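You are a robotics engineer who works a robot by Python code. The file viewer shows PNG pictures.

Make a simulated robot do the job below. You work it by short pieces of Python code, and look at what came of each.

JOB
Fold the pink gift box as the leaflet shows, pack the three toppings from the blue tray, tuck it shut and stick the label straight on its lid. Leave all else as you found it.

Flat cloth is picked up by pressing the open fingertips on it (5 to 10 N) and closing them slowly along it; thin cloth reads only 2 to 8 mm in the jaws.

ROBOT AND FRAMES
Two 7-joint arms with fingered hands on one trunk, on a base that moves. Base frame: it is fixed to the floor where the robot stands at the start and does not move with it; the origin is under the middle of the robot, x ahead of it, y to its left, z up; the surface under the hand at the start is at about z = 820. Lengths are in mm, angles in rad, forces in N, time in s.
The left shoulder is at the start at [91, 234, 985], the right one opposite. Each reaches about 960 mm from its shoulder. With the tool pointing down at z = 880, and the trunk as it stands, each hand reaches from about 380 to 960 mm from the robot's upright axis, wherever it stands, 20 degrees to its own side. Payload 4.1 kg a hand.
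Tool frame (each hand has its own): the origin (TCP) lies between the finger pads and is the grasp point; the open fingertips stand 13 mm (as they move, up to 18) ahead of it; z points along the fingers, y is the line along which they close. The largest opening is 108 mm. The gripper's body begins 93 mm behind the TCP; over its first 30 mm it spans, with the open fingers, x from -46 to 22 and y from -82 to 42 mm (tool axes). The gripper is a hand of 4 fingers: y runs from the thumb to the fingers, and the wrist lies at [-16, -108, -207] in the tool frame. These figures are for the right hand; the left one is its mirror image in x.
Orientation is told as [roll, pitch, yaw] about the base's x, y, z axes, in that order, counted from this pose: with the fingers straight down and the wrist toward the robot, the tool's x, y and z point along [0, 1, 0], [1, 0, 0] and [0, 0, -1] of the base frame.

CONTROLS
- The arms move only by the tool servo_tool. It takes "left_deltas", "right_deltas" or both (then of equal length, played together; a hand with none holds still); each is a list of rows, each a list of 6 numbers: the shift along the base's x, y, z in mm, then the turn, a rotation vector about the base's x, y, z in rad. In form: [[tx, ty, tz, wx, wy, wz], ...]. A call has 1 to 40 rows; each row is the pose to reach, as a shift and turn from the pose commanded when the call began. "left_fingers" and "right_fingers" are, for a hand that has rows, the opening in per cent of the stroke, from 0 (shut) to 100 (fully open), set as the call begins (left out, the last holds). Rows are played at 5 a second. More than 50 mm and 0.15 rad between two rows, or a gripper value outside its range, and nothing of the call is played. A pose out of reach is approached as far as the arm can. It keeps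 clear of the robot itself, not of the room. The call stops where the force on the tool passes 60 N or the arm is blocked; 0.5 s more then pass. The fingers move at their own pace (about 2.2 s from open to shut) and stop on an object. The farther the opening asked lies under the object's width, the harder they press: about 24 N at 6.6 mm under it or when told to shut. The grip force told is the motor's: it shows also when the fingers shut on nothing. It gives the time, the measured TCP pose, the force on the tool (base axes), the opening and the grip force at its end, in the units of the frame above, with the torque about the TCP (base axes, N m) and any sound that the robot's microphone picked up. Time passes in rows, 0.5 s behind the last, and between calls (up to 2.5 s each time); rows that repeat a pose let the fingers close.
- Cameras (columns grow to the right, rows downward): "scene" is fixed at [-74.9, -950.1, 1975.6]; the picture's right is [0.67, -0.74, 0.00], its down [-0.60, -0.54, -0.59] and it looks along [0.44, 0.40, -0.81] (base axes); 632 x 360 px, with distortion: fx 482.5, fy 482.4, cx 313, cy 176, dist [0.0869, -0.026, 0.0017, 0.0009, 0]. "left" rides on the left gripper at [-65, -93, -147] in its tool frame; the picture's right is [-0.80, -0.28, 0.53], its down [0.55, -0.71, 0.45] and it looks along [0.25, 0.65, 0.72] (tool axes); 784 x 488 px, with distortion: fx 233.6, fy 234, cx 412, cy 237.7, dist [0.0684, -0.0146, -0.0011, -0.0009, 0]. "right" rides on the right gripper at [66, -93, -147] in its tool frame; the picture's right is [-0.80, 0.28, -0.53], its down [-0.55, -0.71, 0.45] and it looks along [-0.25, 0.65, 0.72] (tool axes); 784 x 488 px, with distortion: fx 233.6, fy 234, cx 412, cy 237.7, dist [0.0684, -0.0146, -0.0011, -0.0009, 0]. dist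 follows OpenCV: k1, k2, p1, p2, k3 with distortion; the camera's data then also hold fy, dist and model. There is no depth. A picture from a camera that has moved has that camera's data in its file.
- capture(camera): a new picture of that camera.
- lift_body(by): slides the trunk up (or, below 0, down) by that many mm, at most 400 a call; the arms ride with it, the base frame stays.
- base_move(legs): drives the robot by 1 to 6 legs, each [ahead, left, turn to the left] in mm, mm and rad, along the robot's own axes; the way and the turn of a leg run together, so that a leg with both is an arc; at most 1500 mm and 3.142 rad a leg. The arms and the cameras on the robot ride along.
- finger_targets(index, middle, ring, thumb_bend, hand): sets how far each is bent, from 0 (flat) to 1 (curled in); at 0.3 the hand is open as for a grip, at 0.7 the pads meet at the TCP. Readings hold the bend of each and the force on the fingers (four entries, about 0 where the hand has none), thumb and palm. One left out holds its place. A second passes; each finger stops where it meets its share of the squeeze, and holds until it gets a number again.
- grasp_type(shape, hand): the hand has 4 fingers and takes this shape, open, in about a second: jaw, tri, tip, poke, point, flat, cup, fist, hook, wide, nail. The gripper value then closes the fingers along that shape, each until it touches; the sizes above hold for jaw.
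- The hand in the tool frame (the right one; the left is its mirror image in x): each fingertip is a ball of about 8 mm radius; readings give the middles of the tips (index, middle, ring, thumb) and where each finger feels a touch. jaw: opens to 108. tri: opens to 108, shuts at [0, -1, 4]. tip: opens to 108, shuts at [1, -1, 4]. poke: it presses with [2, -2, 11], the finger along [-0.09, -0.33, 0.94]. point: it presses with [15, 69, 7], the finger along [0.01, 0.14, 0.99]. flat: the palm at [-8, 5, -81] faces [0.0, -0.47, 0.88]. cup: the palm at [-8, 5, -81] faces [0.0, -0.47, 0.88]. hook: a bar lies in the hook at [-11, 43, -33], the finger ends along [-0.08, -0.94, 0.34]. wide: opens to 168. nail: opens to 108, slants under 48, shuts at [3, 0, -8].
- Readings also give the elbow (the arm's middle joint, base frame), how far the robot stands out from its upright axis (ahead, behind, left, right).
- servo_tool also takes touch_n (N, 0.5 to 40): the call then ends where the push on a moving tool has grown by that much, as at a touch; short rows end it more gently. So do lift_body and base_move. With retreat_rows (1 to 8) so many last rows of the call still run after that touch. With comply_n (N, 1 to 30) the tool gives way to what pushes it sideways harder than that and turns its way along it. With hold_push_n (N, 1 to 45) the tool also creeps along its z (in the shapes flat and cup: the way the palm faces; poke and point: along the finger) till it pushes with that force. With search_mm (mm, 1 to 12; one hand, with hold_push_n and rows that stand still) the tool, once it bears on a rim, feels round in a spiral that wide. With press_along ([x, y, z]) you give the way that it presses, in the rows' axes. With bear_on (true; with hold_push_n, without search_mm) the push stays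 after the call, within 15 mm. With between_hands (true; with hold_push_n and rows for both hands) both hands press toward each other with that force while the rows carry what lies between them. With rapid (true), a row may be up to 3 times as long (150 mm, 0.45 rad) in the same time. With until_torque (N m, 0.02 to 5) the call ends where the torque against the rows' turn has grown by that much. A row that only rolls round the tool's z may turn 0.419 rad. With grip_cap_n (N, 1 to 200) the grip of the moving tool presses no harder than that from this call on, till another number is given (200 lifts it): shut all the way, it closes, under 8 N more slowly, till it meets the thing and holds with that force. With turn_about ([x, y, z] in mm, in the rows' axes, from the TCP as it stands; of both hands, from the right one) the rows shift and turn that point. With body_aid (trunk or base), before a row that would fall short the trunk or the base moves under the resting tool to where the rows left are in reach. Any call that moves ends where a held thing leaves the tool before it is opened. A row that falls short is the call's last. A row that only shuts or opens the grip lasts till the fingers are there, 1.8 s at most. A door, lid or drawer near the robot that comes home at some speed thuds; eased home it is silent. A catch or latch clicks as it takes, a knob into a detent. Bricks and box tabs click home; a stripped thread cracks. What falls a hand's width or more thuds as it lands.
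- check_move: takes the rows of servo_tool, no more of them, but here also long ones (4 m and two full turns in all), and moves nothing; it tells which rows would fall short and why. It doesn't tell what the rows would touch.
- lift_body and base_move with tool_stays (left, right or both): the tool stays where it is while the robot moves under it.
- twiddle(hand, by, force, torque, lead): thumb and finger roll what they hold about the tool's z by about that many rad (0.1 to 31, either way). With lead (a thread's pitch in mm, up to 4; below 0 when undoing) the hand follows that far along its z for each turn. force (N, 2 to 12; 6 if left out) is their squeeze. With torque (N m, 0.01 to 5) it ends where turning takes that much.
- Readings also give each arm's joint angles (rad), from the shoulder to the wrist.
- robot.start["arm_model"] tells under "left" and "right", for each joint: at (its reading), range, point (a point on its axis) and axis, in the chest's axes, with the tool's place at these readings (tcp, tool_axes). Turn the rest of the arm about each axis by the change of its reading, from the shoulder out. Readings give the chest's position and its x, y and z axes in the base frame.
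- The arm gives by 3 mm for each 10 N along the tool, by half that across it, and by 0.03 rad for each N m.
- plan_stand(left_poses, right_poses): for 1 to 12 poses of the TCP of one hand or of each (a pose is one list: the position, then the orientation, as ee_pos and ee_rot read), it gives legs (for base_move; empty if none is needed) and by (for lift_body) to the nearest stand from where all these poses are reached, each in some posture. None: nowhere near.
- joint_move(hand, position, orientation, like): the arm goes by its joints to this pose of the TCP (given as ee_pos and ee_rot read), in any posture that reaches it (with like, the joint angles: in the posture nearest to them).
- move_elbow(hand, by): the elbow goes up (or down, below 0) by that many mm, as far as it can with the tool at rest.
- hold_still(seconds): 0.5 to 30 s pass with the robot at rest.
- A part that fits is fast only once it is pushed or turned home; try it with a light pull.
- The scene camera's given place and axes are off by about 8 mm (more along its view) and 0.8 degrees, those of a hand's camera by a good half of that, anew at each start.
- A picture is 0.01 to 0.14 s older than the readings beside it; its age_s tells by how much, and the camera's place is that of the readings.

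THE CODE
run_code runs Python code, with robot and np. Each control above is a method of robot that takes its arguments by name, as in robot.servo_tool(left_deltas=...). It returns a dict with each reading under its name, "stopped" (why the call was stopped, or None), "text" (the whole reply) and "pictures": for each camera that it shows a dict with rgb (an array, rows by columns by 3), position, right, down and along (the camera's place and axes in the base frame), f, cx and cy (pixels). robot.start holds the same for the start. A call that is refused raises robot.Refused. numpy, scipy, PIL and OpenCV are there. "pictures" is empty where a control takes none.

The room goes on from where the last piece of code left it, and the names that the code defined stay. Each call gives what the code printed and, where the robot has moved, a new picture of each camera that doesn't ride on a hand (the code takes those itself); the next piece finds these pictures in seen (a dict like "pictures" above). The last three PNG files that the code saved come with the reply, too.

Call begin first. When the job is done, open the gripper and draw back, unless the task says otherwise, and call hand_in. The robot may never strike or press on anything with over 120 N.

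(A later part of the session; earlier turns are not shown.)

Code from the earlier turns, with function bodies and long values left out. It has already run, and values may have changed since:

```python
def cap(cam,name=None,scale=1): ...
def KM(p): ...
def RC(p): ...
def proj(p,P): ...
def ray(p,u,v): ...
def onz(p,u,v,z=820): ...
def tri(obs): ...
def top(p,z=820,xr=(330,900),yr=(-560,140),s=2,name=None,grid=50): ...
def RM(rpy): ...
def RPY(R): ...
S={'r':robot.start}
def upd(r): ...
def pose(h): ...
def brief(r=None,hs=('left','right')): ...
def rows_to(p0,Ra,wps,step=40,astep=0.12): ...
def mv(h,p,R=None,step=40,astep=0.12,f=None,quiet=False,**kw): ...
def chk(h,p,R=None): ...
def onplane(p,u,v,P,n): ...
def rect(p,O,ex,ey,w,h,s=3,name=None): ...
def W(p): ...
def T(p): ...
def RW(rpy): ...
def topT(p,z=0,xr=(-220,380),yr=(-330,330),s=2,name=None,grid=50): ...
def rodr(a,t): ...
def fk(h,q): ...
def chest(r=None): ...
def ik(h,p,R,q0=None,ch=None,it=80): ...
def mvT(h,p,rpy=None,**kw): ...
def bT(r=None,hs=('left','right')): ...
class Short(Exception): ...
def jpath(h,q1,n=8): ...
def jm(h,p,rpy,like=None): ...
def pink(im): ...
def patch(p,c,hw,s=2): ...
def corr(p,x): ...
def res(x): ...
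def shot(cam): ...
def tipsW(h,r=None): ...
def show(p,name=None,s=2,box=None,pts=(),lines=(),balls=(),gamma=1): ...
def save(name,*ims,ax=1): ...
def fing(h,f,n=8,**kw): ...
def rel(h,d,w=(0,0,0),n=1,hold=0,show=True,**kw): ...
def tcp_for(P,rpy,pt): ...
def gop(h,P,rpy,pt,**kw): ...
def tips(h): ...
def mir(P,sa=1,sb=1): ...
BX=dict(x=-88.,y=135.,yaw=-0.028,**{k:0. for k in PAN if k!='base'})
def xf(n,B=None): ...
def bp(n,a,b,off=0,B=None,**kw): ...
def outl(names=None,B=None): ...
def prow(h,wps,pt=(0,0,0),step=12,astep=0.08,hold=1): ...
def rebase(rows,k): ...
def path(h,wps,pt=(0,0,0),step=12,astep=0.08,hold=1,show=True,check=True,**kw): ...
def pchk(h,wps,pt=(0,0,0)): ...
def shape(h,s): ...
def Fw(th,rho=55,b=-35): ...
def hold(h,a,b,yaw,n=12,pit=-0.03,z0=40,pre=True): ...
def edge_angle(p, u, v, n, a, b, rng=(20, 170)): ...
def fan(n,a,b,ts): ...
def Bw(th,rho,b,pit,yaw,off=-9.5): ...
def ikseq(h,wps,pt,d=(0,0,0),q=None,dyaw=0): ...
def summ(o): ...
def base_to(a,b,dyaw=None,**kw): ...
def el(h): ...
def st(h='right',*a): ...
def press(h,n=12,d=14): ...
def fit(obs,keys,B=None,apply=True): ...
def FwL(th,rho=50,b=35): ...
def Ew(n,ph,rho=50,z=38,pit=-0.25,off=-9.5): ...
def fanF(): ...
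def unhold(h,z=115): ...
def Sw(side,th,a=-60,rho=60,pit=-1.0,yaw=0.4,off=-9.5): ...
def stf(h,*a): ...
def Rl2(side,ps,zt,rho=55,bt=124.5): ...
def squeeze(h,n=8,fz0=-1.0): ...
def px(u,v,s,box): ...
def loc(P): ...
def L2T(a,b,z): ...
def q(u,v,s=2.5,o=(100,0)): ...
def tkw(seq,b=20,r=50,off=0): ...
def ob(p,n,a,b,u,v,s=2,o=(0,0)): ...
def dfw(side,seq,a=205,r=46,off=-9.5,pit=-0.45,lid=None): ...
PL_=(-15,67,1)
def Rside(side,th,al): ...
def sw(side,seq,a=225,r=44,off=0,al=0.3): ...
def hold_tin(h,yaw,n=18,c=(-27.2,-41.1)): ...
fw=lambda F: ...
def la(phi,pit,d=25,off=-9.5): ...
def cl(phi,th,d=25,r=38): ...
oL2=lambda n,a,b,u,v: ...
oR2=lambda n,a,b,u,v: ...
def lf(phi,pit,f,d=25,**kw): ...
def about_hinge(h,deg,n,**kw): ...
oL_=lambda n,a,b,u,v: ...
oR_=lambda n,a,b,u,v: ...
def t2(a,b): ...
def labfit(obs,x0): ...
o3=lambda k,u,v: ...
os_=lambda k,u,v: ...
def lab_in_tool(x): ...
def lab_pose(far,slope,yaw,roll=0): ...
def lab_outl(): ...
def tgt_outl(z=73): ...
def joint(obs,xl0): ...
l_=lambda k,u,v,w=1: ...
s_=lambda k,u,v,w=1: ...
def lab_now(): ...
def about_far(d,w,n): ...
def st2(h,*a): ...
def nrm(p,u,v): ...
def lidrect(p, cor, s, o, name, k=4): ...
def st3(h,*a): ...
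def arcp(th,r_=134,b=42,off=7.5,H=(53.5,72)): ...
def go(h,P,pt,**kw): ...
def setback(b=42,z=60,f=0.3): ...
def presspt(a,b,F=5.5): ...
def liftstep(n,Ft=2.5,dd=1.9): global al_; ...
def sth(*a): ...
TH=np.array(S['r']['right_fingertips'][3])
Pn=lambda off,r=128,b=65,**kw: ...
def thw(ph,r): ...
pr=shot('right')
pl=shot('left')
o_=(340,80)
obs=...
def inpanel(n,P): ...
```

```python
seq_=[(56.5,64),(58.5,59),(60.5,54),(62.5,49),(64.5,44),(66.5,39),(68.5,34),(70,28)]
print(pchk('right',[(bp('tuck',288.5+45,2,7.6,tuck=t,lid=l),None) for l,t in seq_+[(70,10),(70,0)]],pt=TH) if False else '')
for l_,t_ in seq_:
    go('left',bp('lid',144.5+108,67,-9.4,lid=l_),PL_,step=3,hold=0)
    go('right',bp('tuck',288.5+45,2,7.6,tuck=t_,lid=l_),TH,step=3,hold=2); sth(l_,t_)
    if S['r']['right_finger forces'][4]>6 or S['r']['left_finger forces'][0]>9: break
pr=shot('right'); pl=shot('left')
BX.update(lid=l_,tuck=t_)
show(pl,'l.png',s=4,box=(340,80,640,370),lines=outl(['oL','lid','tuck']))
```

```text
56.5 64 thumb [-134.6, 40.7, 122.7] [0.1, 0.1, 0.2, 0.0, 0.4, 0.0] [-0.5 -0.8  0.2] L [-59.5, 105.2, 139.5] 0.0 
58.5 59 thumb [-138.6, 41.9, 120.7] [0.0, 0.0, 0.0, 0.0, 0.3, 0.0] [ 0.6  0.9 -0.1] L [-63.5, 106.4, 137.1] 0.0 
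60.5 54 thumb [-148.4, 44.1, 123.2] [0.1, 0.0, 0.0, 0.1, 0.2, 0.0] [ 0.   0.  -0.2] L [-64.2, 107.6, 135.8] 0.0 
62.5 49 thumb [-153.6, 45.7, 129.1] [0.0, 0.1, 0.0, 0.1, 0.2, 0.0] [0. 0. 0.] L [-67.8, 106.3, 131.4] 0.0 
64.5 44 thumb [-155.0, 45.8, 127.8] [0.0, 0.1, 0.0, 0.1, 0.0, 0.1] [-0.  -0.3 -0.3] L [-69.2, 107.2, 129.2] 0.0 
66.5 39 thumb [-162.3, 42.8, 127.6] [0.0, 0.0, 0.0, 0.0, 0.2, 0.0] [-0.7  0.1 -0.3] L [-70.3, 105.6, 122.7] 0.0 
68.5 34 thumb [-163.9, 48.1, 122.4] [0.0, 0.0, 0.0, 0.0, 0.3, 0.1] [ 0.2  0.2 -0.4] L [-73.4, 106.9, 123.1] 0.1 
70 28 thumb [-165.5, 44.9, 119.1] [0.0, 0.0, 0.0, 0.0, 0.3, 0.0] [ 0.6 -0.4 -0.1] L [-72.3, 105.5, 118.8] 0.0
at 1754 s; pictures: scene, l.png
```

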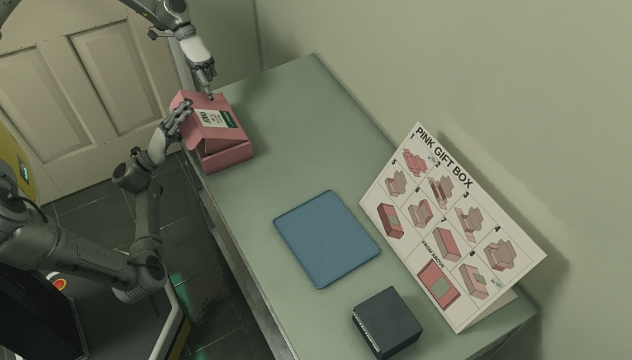

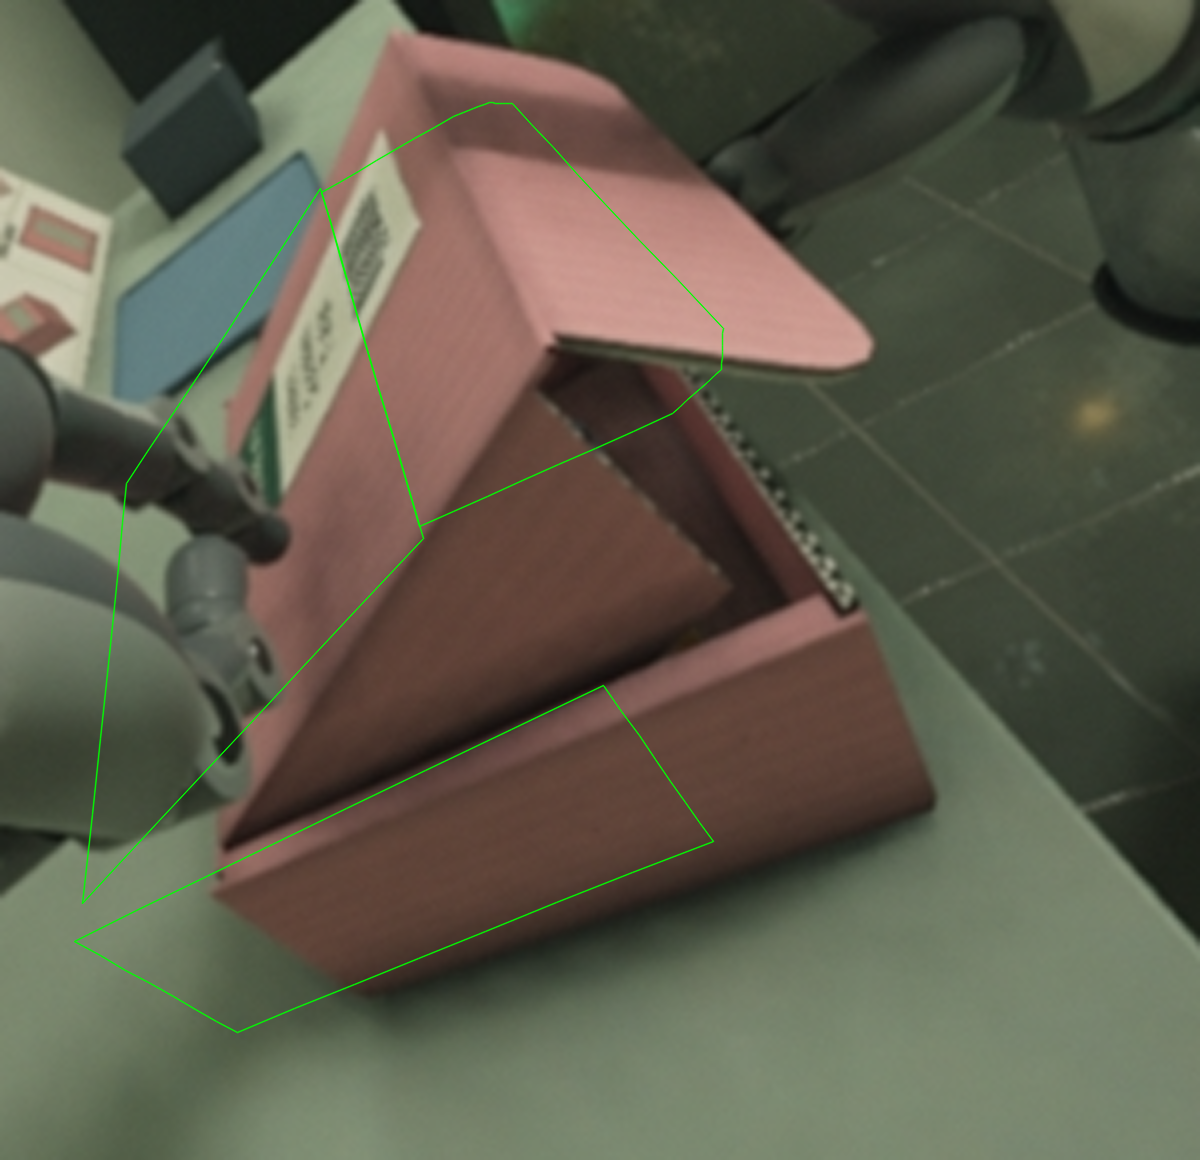

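```python
o_=(340,80)
obs=[ob(pl,'lid',288.5,104,549,345,4,o_),ob(pl,'lid',288.5,-104,393,36,4,o_),ob(pl,'oL',-75,186,866,613,4,o_),ob(pl,'oL',-75,115,934,799,4,o_),ob(pl,'oL',75,186,215,893,4,o_),ob(pl,'oL',75,115,368,995,4,o_),ob(pl,'tuck',349,94,862,362,4,o_),ob(pl,'tuck',349,-94,595,75,4,o_)]
BX.update(x=-95,lid=56,tuck=75)
fit(obs,['x','y','yaw','lid','tuck'])
print('edge',bp('tuck',354,0),'crease',bp('tuck',288.5,0),'hinge',bp('B',144.5,0),'front',bp('F',-145.5,0))
print('left in lid',inpanel('lid',tips('left')[0])-[144.5,0,0],'thumb in tuck',inpanel('tuck',tips('right')[3])-[288.5,0,0])
print(tips('right'),S['r']['right_touch'] if 'right_touch' in S['r'] else None)
show(pl,'l.png',s=4,box=(340,60,640,350),lines=outl(['oL','lid','tuck']),balls=[W(tips('right')[3]),W(tips('left')[0])])
show(pr,'r.png',s=1.7,lines=outl(['F','tuck']))
```

```text
{'x': -102.241, 'y': 46.964, 'yaw': -0.05, 'lid': 58.419, 'tuck': 75.568} res [-1.3  2.1 -0.5 -0.6 -0.2 -0.9  1.5 -0.1 -0.1 -2.1 -0.1 -0.9  2.4  1.1 -3.  -0.3]
edge [-197.92   51.71  101.92] crease [-150.85   49.38  147.41] hinge [-28.33  43.29  72.  ] front [-176.15   50.63   73.  ]
left in lid [ 64.59  59.92 -15.25] thumb in tuck [29.99 -5.24 10.36]
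[[-154.98   48.11  196.85]
 [-151.36   26.17  208.87]
 [-157.84    4.19  201.51]
 [-165.48   44.86  119.13]] [None, None, None, [4.1, -8.7, -44.3]]
at 1754 s; pictures: l.png, r.png
```

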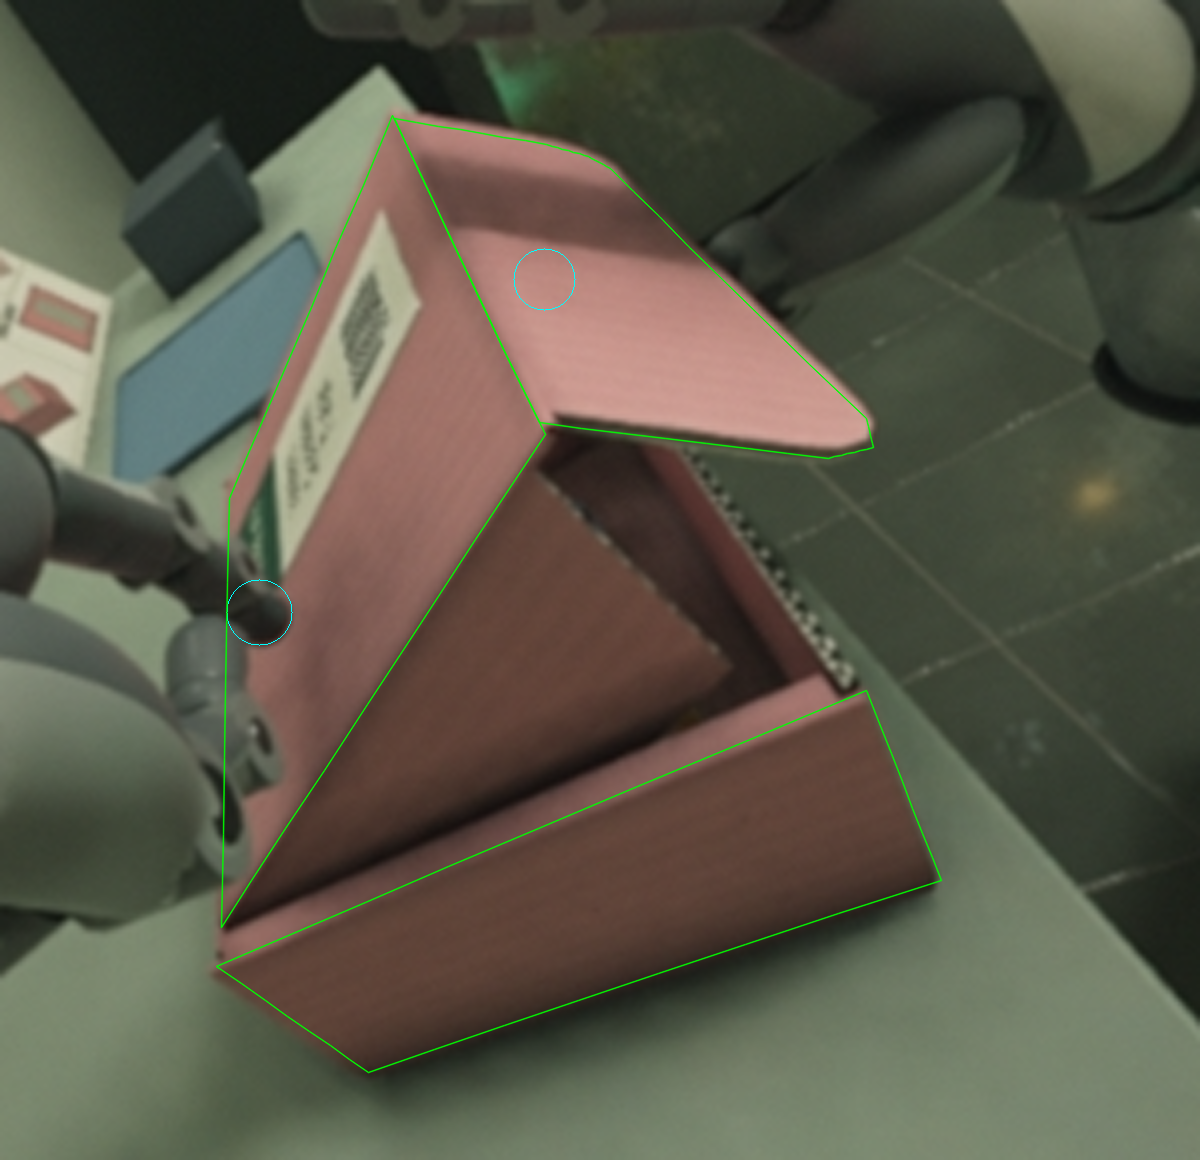

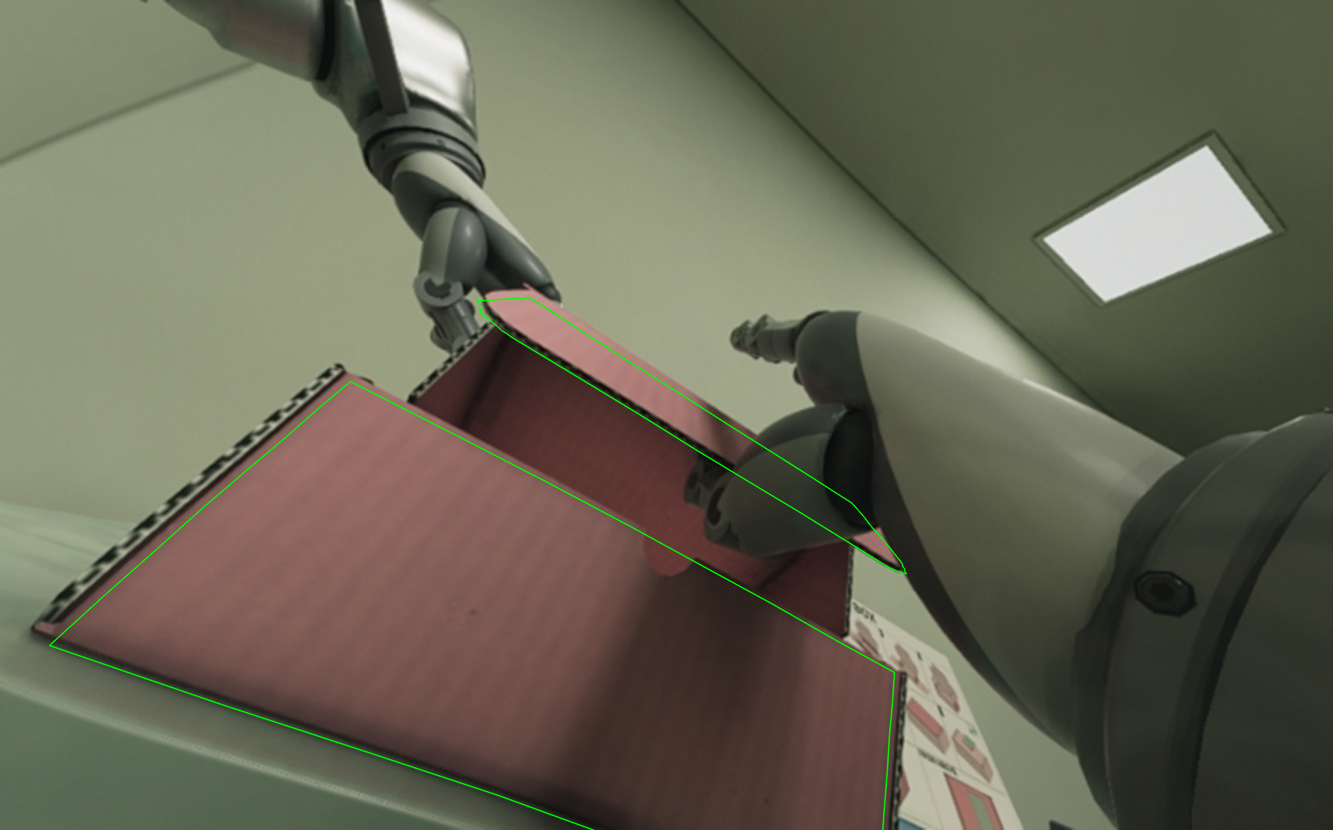

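```python
rel('left',(8,0,30),n=4,hold=0,show=False)
path('left',[((0,165,150),None)],pt=PL_,show=False)
for d in [(2,0,-6),(1,0,-6),(0,0,-6),(-1,0,-5)]:
    rel('right',d,n=3,hold=2,show=False); sth(S['r']['right_touch'] if 'right_touch' in S['r'] else None)
pr=shot('right'); pl=shot('left')
show(pl,'l.png',s=4,box=(400,20,720,330),lines=outl(['oL']),balls=[W(tips('right')[3])])
show(pr,'r.png',s=1.7)
```

```text
None thumb [-162.2, 44.2, 115.9] [0.0, 0.0, 0.1, 0.0, 0.3, 0.0] [-0.3  0.1  0.3] L [0.4, 164.4, 151.6] 0.0 
None thumb [-163.0, 44.1, 110.8] [0.0, 0.1, 0.1, 0.0, 0.1, 0.0] [ 0.1 -0.8  0. ] L [0.4, 164.4, 151.6] 0.0 
[None, None, None, [0.6, -16.8, -27.7]] thumb [-164.5, 47.4, 107.2] [0.0, 0.1, 0.0, 0.0, 4.7, 0.0] [-0.9  1.   5.3] L [0.2, 164.4, 151.6] 0.1 
[None, None, None, [0.8, -12.5, -26.6]] thumb [-170.0, 46.3, 106.8] [0.1, 0.0, 0.0, 0.0, 5.9, 0.1] [-0.7  1.3  6.3] L [0.2, 164.2, 151.8] 0.0
at 1763 s; pictures: scene, l.png, r.png
```

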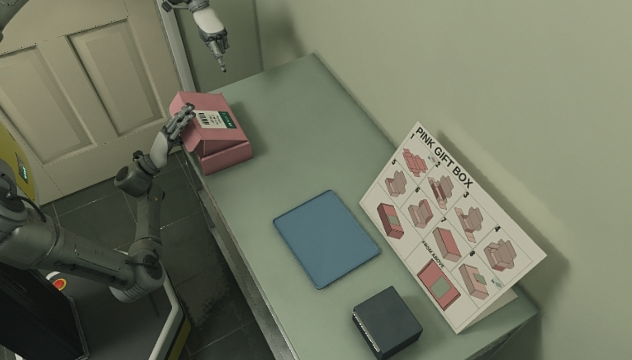

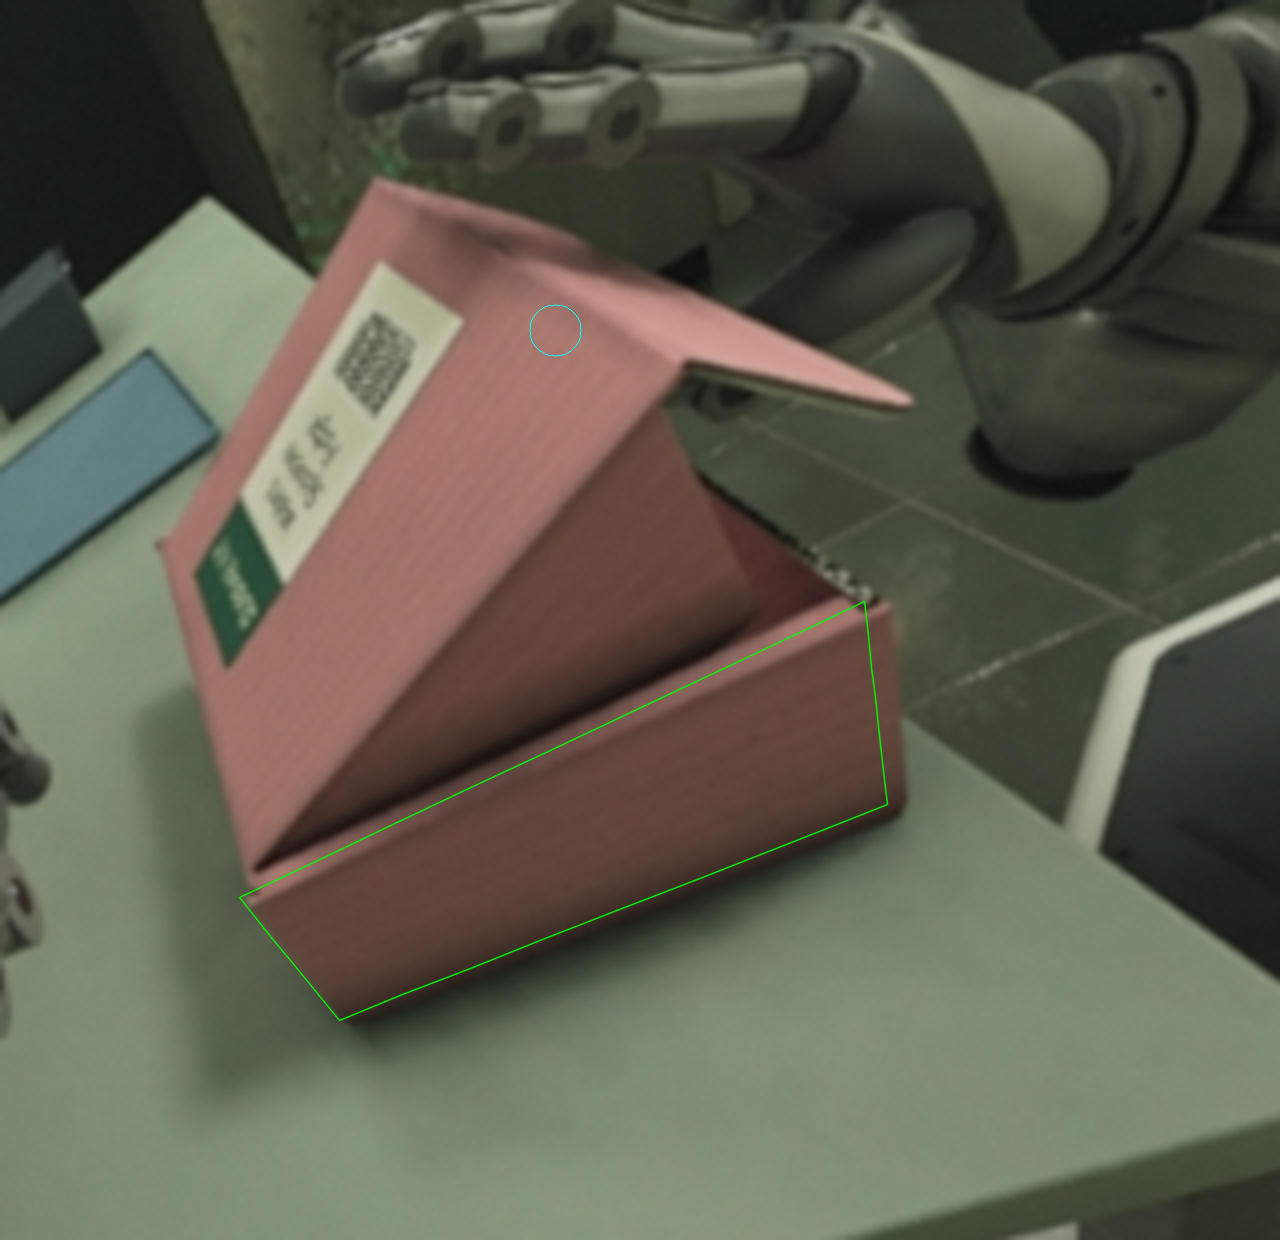

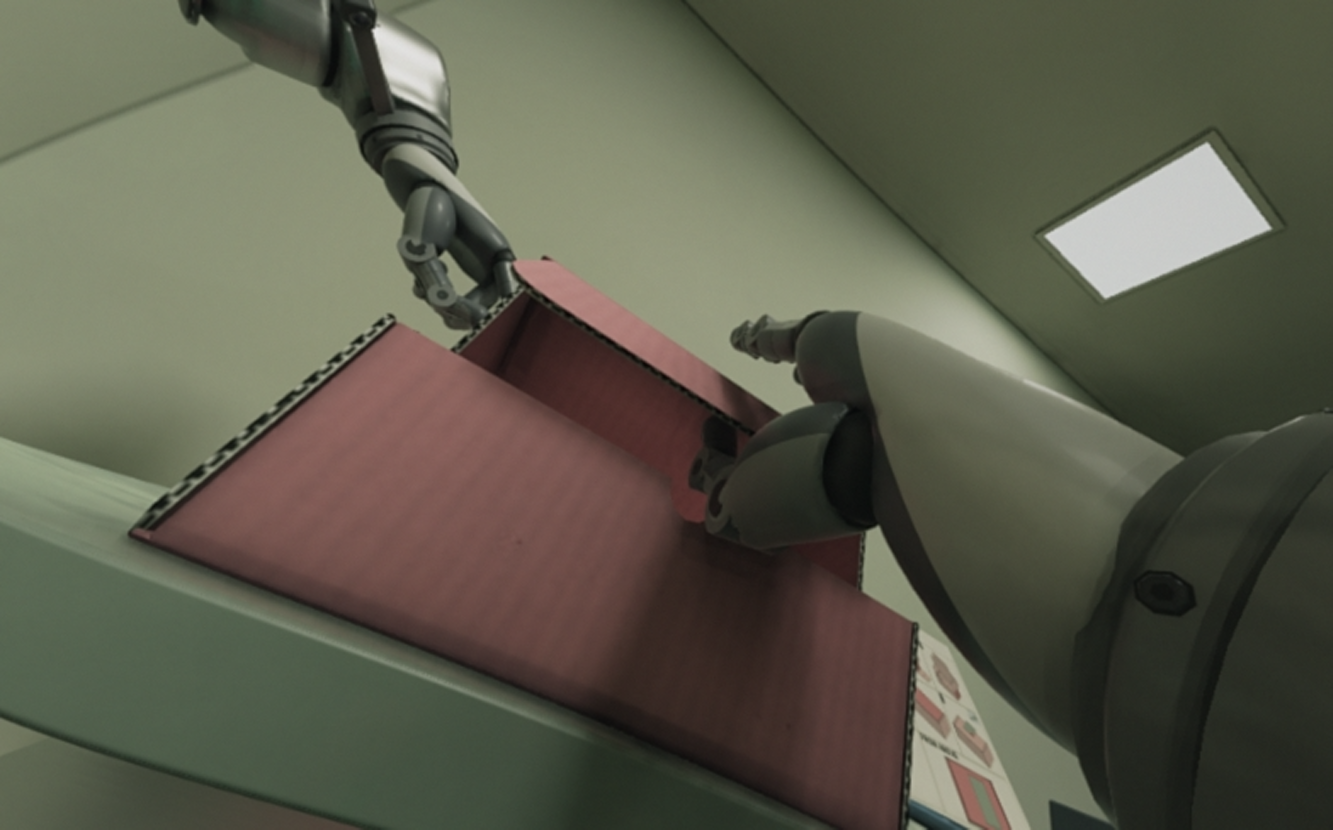

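```python
rel('right',(2,0,10),n=4,hold=2,show=False); sth()
pr=shot('right'); pl=shot('left')
show(pl,'l.png',s=4,box=(400,20,720,330),balls=[W(tips('right')[3])])
show(pr,'r.png',s=4,box=(270,130,530,380))
```

```text
thumb [-159.6, 45.0, 105.4] [0.0, 0.0, 0.0, 0.1, 0.0, 0.0] [-0.8  0.7 -0.2] L [0.5, 164.3, 151.8] 0.1
at 1765 s; pictures: scene, l.png, r.png
```

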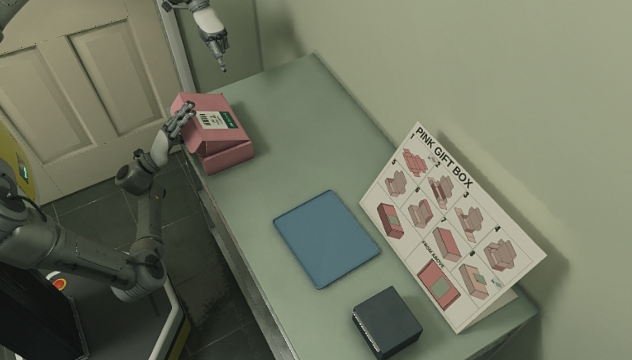

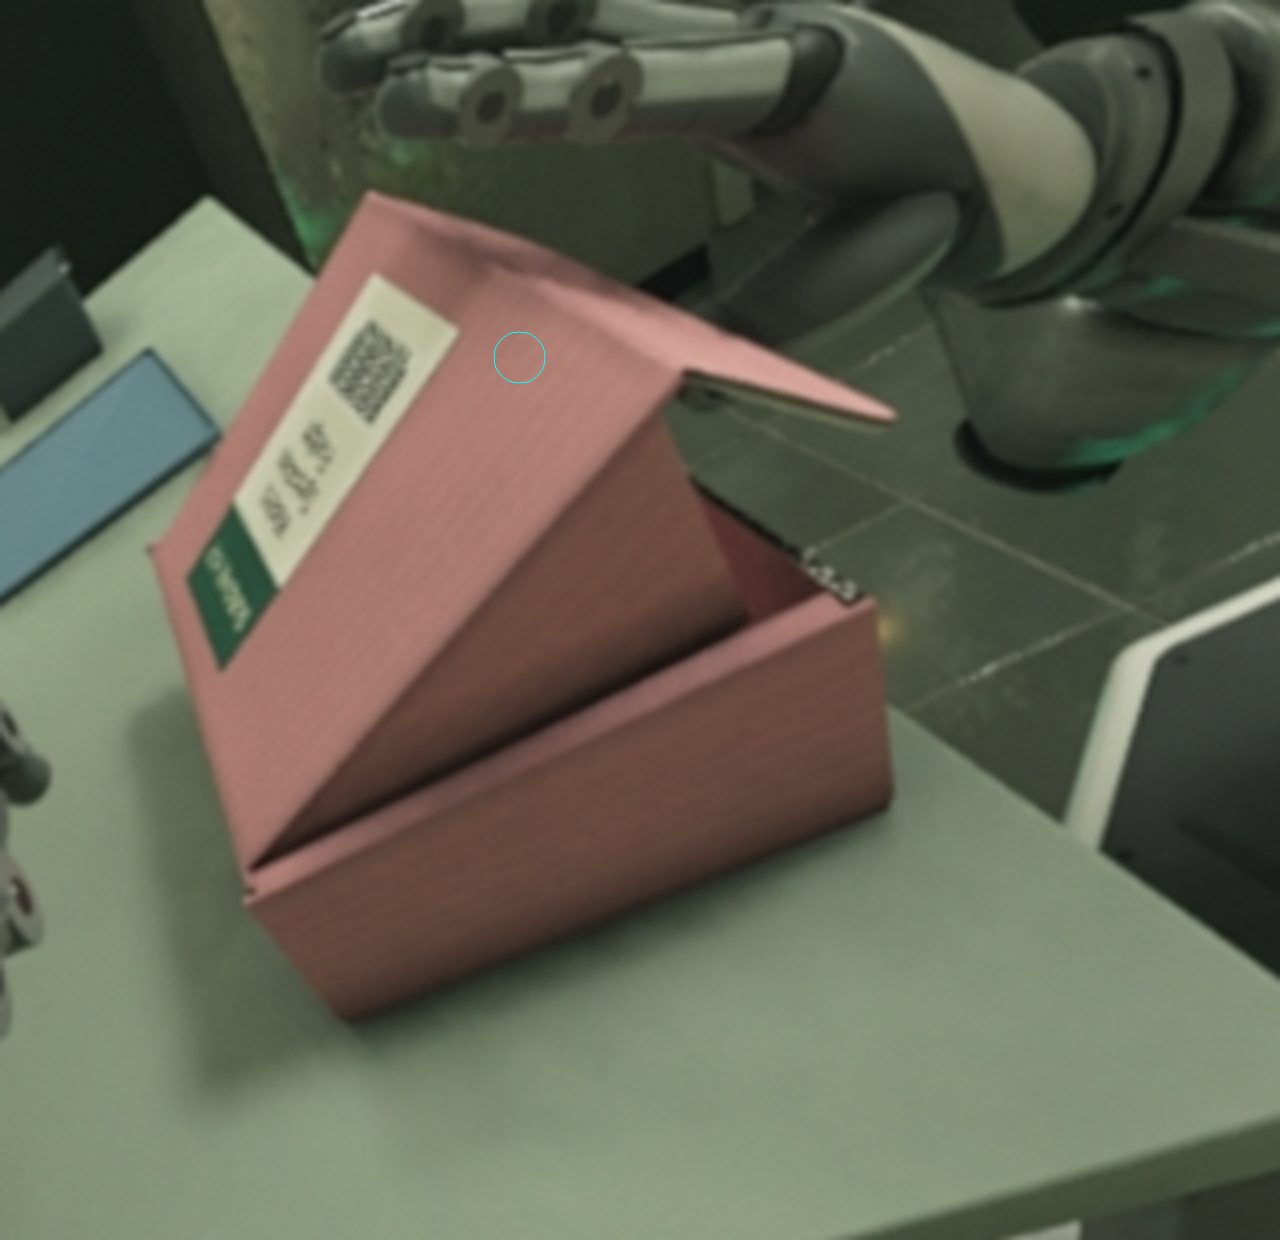

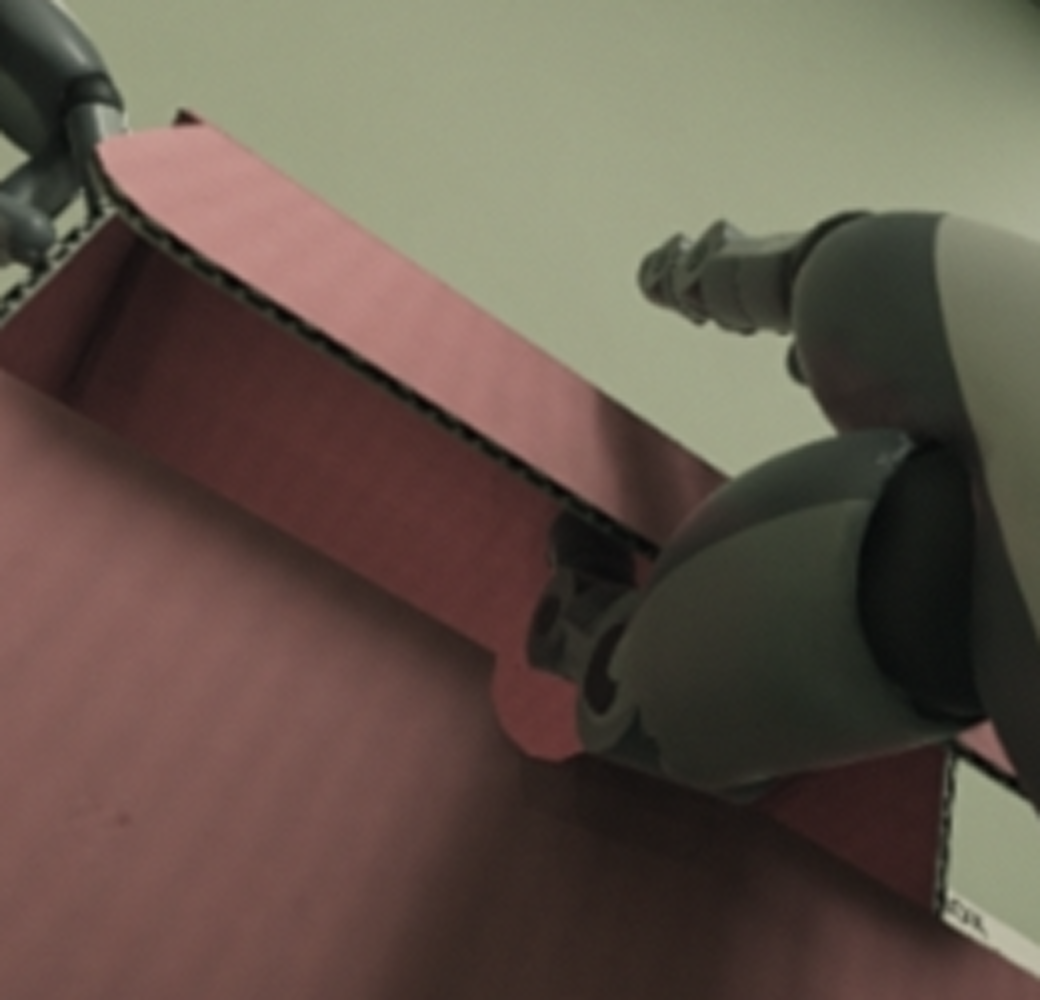

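```python
o_=(400,20)
obs=[ob(pl,'lid',288.5,104,683,378,4,o_),ob(pl,'lid',288.5,-104,372,194,4,o_),ob(pl,'oL',-75,186,873,603,4,o_),ob(pl,'oL',-75,115,889,803,4,o_),ob(pl,'oL',75,186,248,902,4,o_),ob(pl,'oL',75,115,350,1020,4,o_),ob(pl,'tuck',349,94,890,420,4,o_),ob(pl,'oR',75,-186,150,550,4,o_)]
fit(obs,['x','y','yaw','lid','tuck'])
print('edge',bp('tuck',354,0),'crease',bp('tuck',288.5,0),'hinge',bp('B',144.5,0),'front',bp('F',-145.5,0))
print('thumb in tuck',inpanel('tuck',tips('right')[3])-[288.5,0,0], S['r']['right_fingertips'],S['r']['right_bend'])
show(pl,'l.png',s=4,box=(400,20,720,330),lines=outl(['oL','lid','tuck']))
```

```text
{'x': -101.987, 'y': 48.37, 'yaw': -0.038, 'lid': 62.111, 'tuck': 77.172} res [-1.6 -0.5 -1.4 -0.2  0.  -1.5  1.4 -0.4 -0.9 -0.7 -1.5  0.5  2.2  1.8 -1.2 -0.9]
edge [-197.92   52.01   89.71] crease [-155.22   50.39  139.36] hinge [-28.04  45.56  72.  ] front [-175.93   51.17   73.  ]
thumb in tuck [28.46 -5.55 19.01] [[10.6, 94.7, -15.9], [-11.3, 107.2, -14.2], [-33.3, 99.0, -19.5], [6.9, 15.1, -13.7]] [0.07, 0.05, 0.05, 0.8]
at 1765 s; pictures: l.png
```

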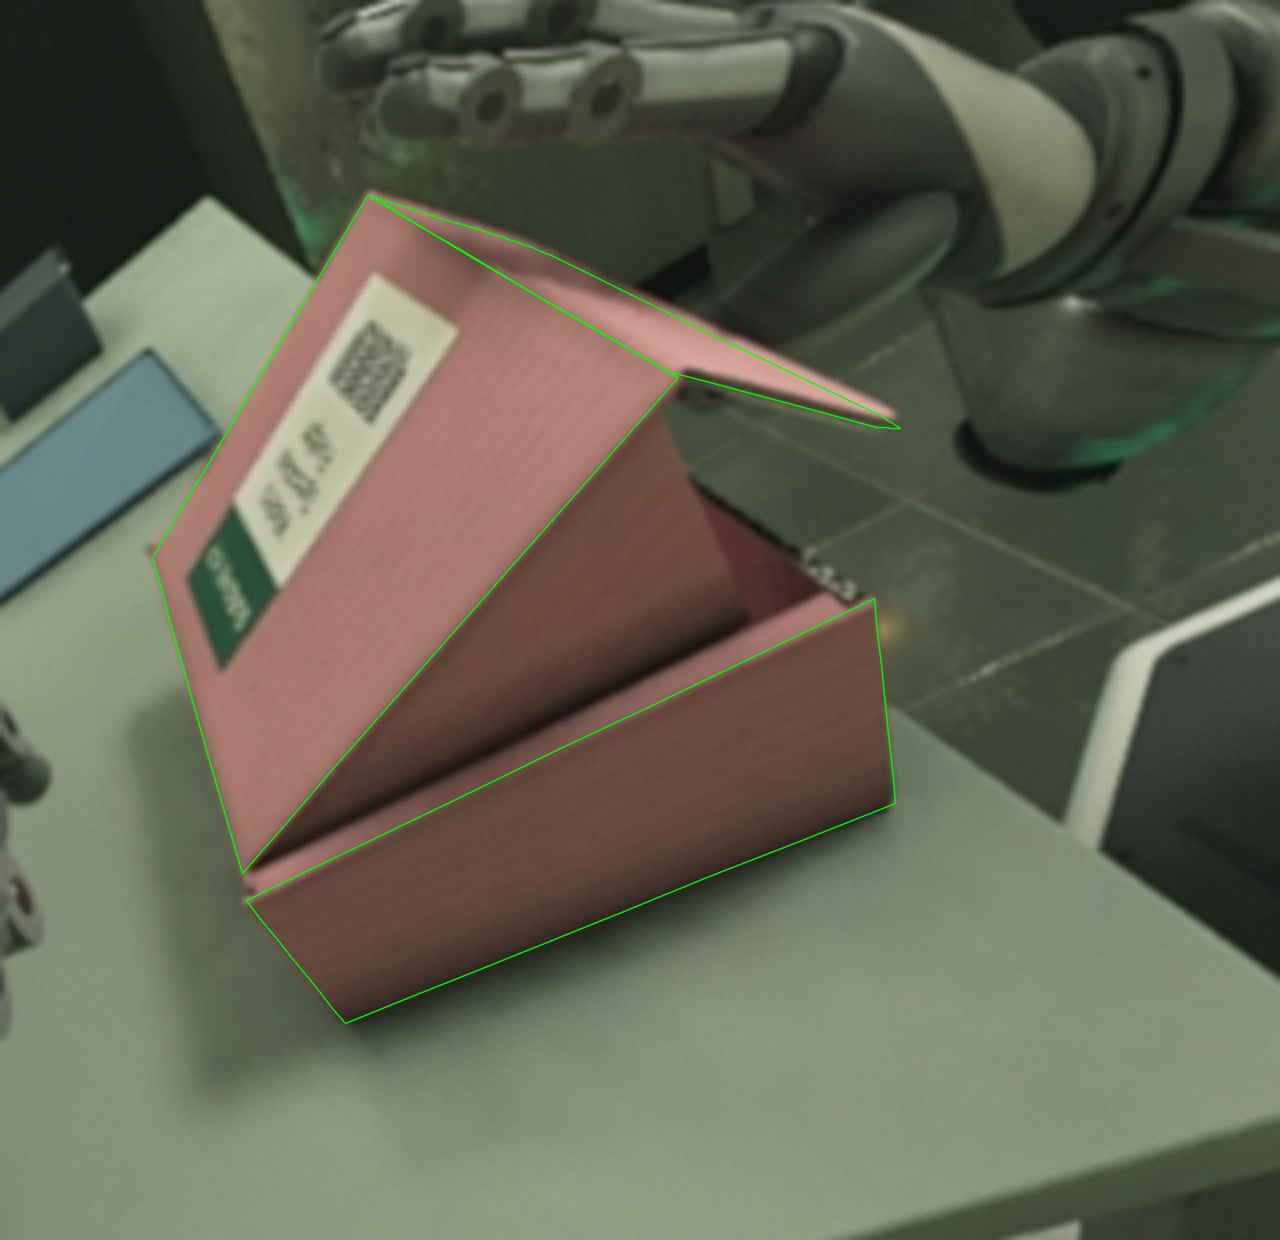

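```python
print(T(pose('right')[0]))
rel('right',(0,1,10),n=3,hold=1,show=False); sth()
r=rel('right',(1,1,34),n=9,hold=5,show=False,f=38,grip_cap_n=6); sth(); print(tips('right'),r['right_grip_width'],T(pose('right')[0]))
pr=shot('right'); pl=shot('left')
show(pl,'l.png',s=4,box=(400,0,720,330),lines=outl(['oL']),balls=[W(t) for t in tips('right')])
show(pr,'r.png',s=4,box=(270,130,530,380))
```

```text
[-148.29   38.15   88.4 ]
thumb [-162.1, 46.9, 117.3] [0.0, 0.0, 0.0, 0.0, 0.4, 0.0] [ 0.2 -0.4  0.4] L [0.4, 164.4, 151.7] 0.0 
thumb [-149.2, 38.6, 104.9] [0.0, 0.0, 0.0, 0.1, 0.3, 0.1] [ 0.2 -0.4 -0.2] L [0.4, 164.4, 151.7] 0.1 
[[-139.56   48.39  160.92]
 [-140.47   29.09  161.06]
 [-144.08   12.19  162.02]
 [-149.24   38.59  104.95]] 41.2 [-148.08   39.79  133.7 ]
at 1769 s; pictures: scene, l.png, r.png
```

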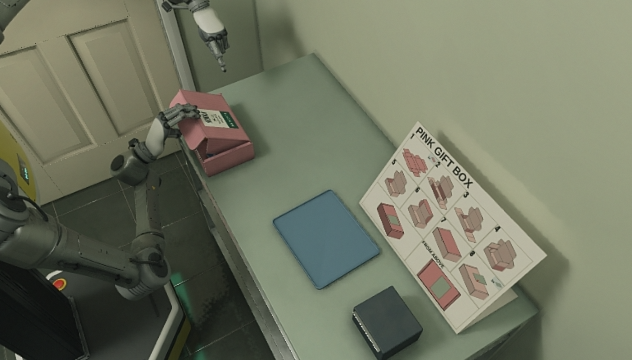

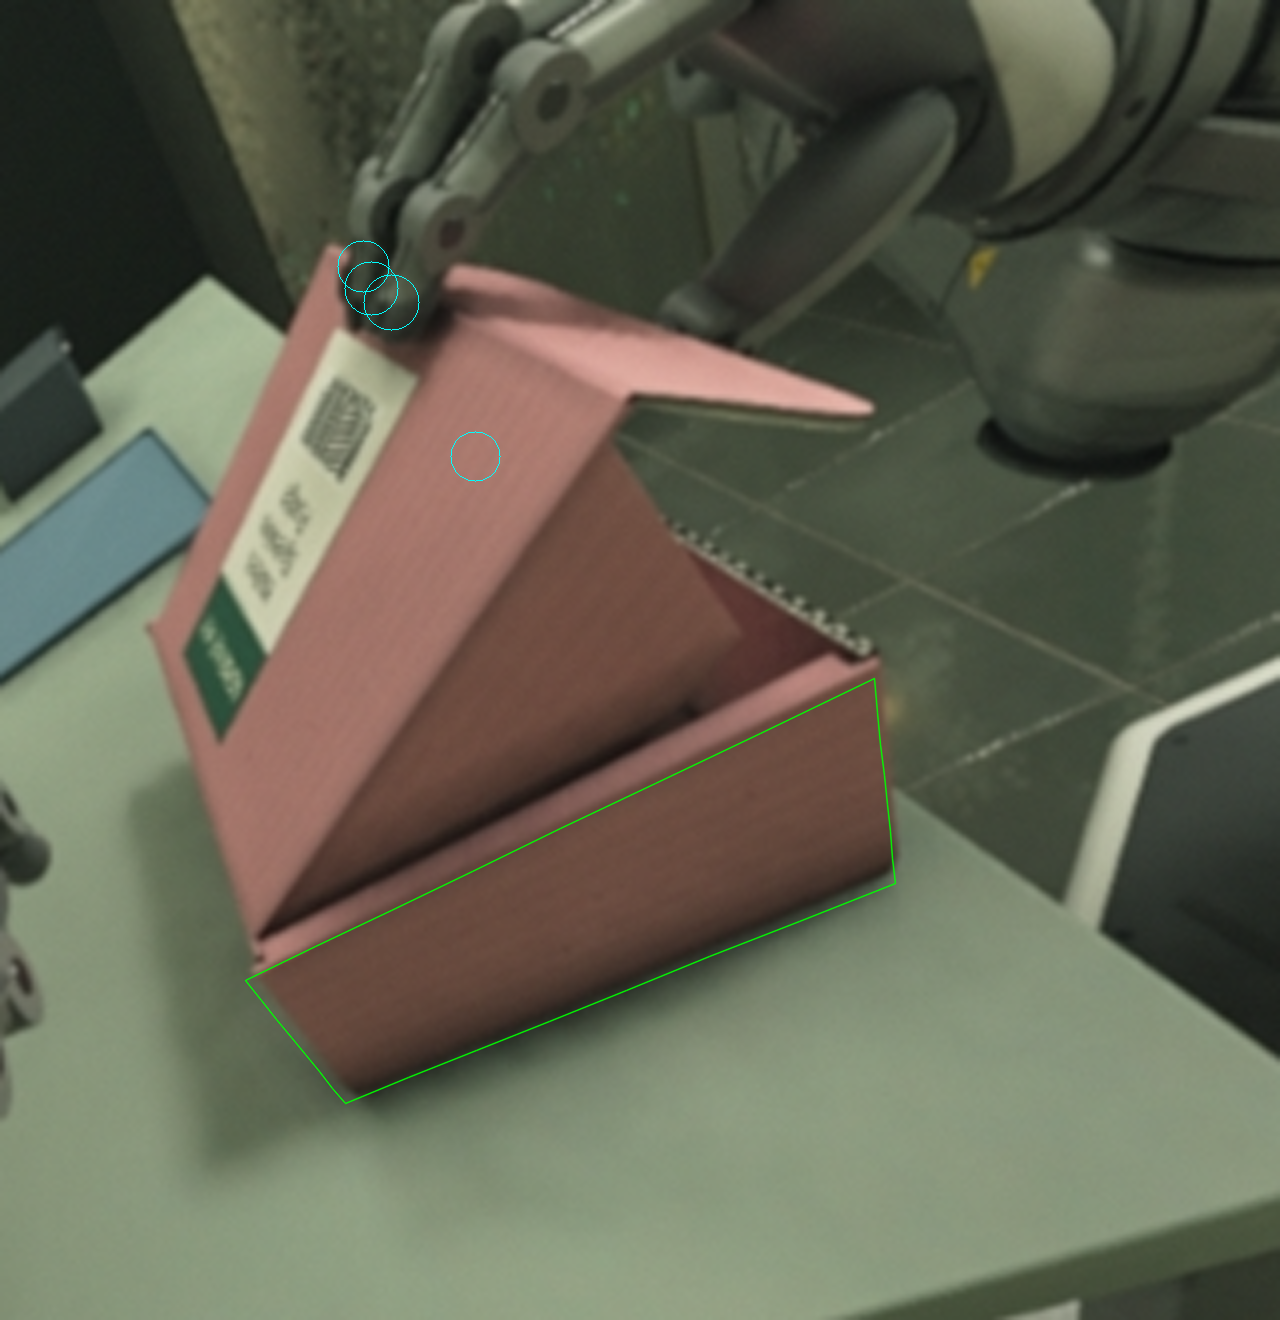

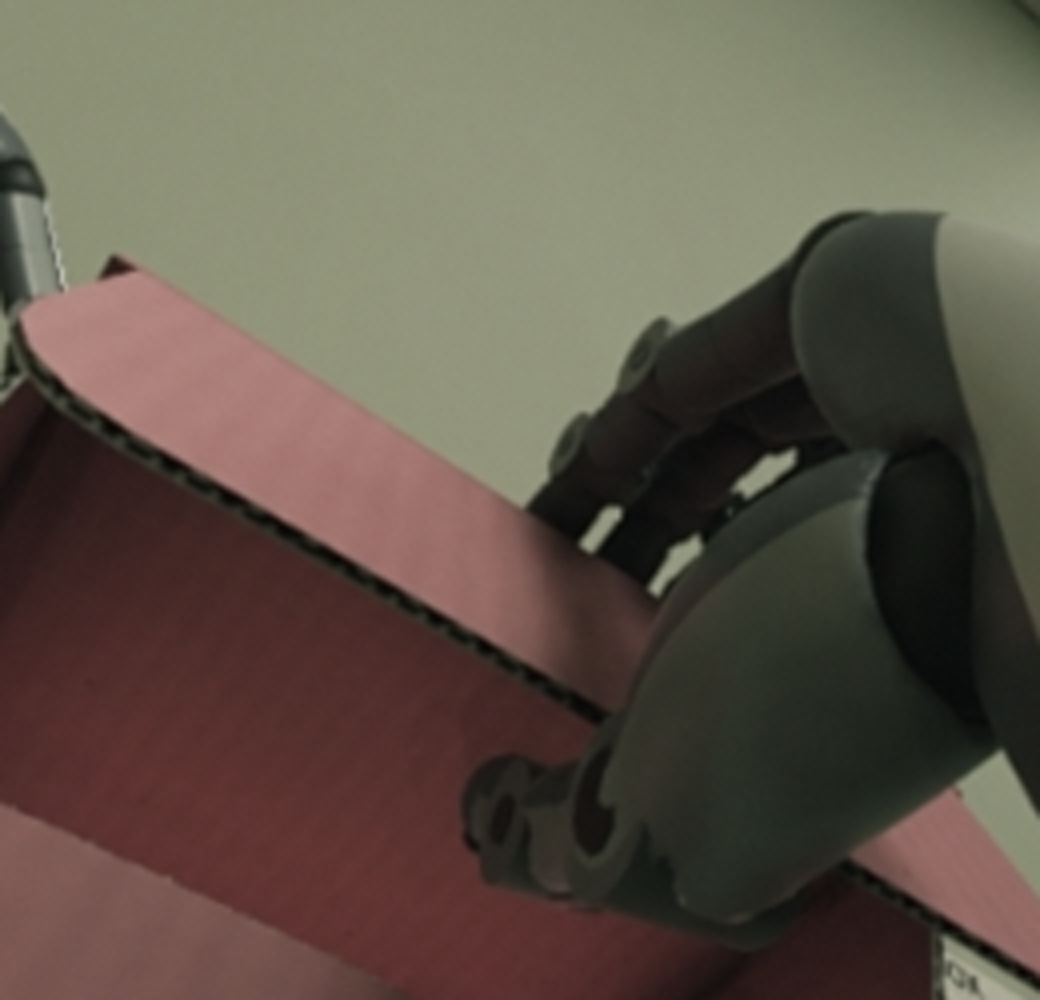

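```python
ims=[]
for f_ in [28,18,9,0]:
    r=fing('right',f_,n=6,grip_cap_n=9); sth(f_,r['right_grip_width'],r.get('right_touch'))
    pl=shot('left'); ims.append(show(pl,s=2.5,box=(420,20,680,300),lines=outl(['oL'])))
save('l.png',ims[0],ims[1]); save('a.png',ims[2],ims[3])
pr=shot('right'); show(pr,'r.png',s=4,box=(270,130,530,380))
```

```text
28 30.3 [None, None, [-28.1, 16.4, -1.6], [0.3, -29.0, -50.1]] thumb [-148.6, 39.4, 111.3] [0.0, 0.1, 0.5, 0.0, 0.9, 0.0] [-0.3  1.   0.6] L [0.4, 164.4, 151.5] 0.0 
18 23.2 [[9.4, 13.1, 1.7], [-10.2, 13.6, 1.2], [-27.8, 14.9, -3.2], [2.0, -25.9, -55.9]] thumb [-150.1, 41.2, 121.0] [3.8, 2.5, 1.3, 0.0, 6.0, 0.0] [-1.9  1.3  2.4] L [0.2, 164.3, 151.7] 0.0 
9 19.5 [[9.4, 9.0, 3.0], [-9.6, 9.9, 1.0], [-26.2, 11.2, -2.9], [3.2, -25.0, -59.6]] thumb [-149.4, 42.3, 123.7] [3.4, 2.1, 0.6, 0.0, 4.6, 0.1] [-1.3  1.5  1.7] L [0.2, 164.4, 151.7] 0.0 
0 15.0 [[8.7, 7.3, 0.6], [-10.0, 7.5, 0.0], None, [3.4, -22.6, -63.2]] thumb [-149.6, 42.0, 124.9] [3.0, 1.9, 0.0, 0.0, 3.6, 0.0] [-2.4  0.6  2. ] L [0.2, 164.4, 151.8] 0.0
at 1777 s; pictures: scene, l.png, a.png, r.png
```

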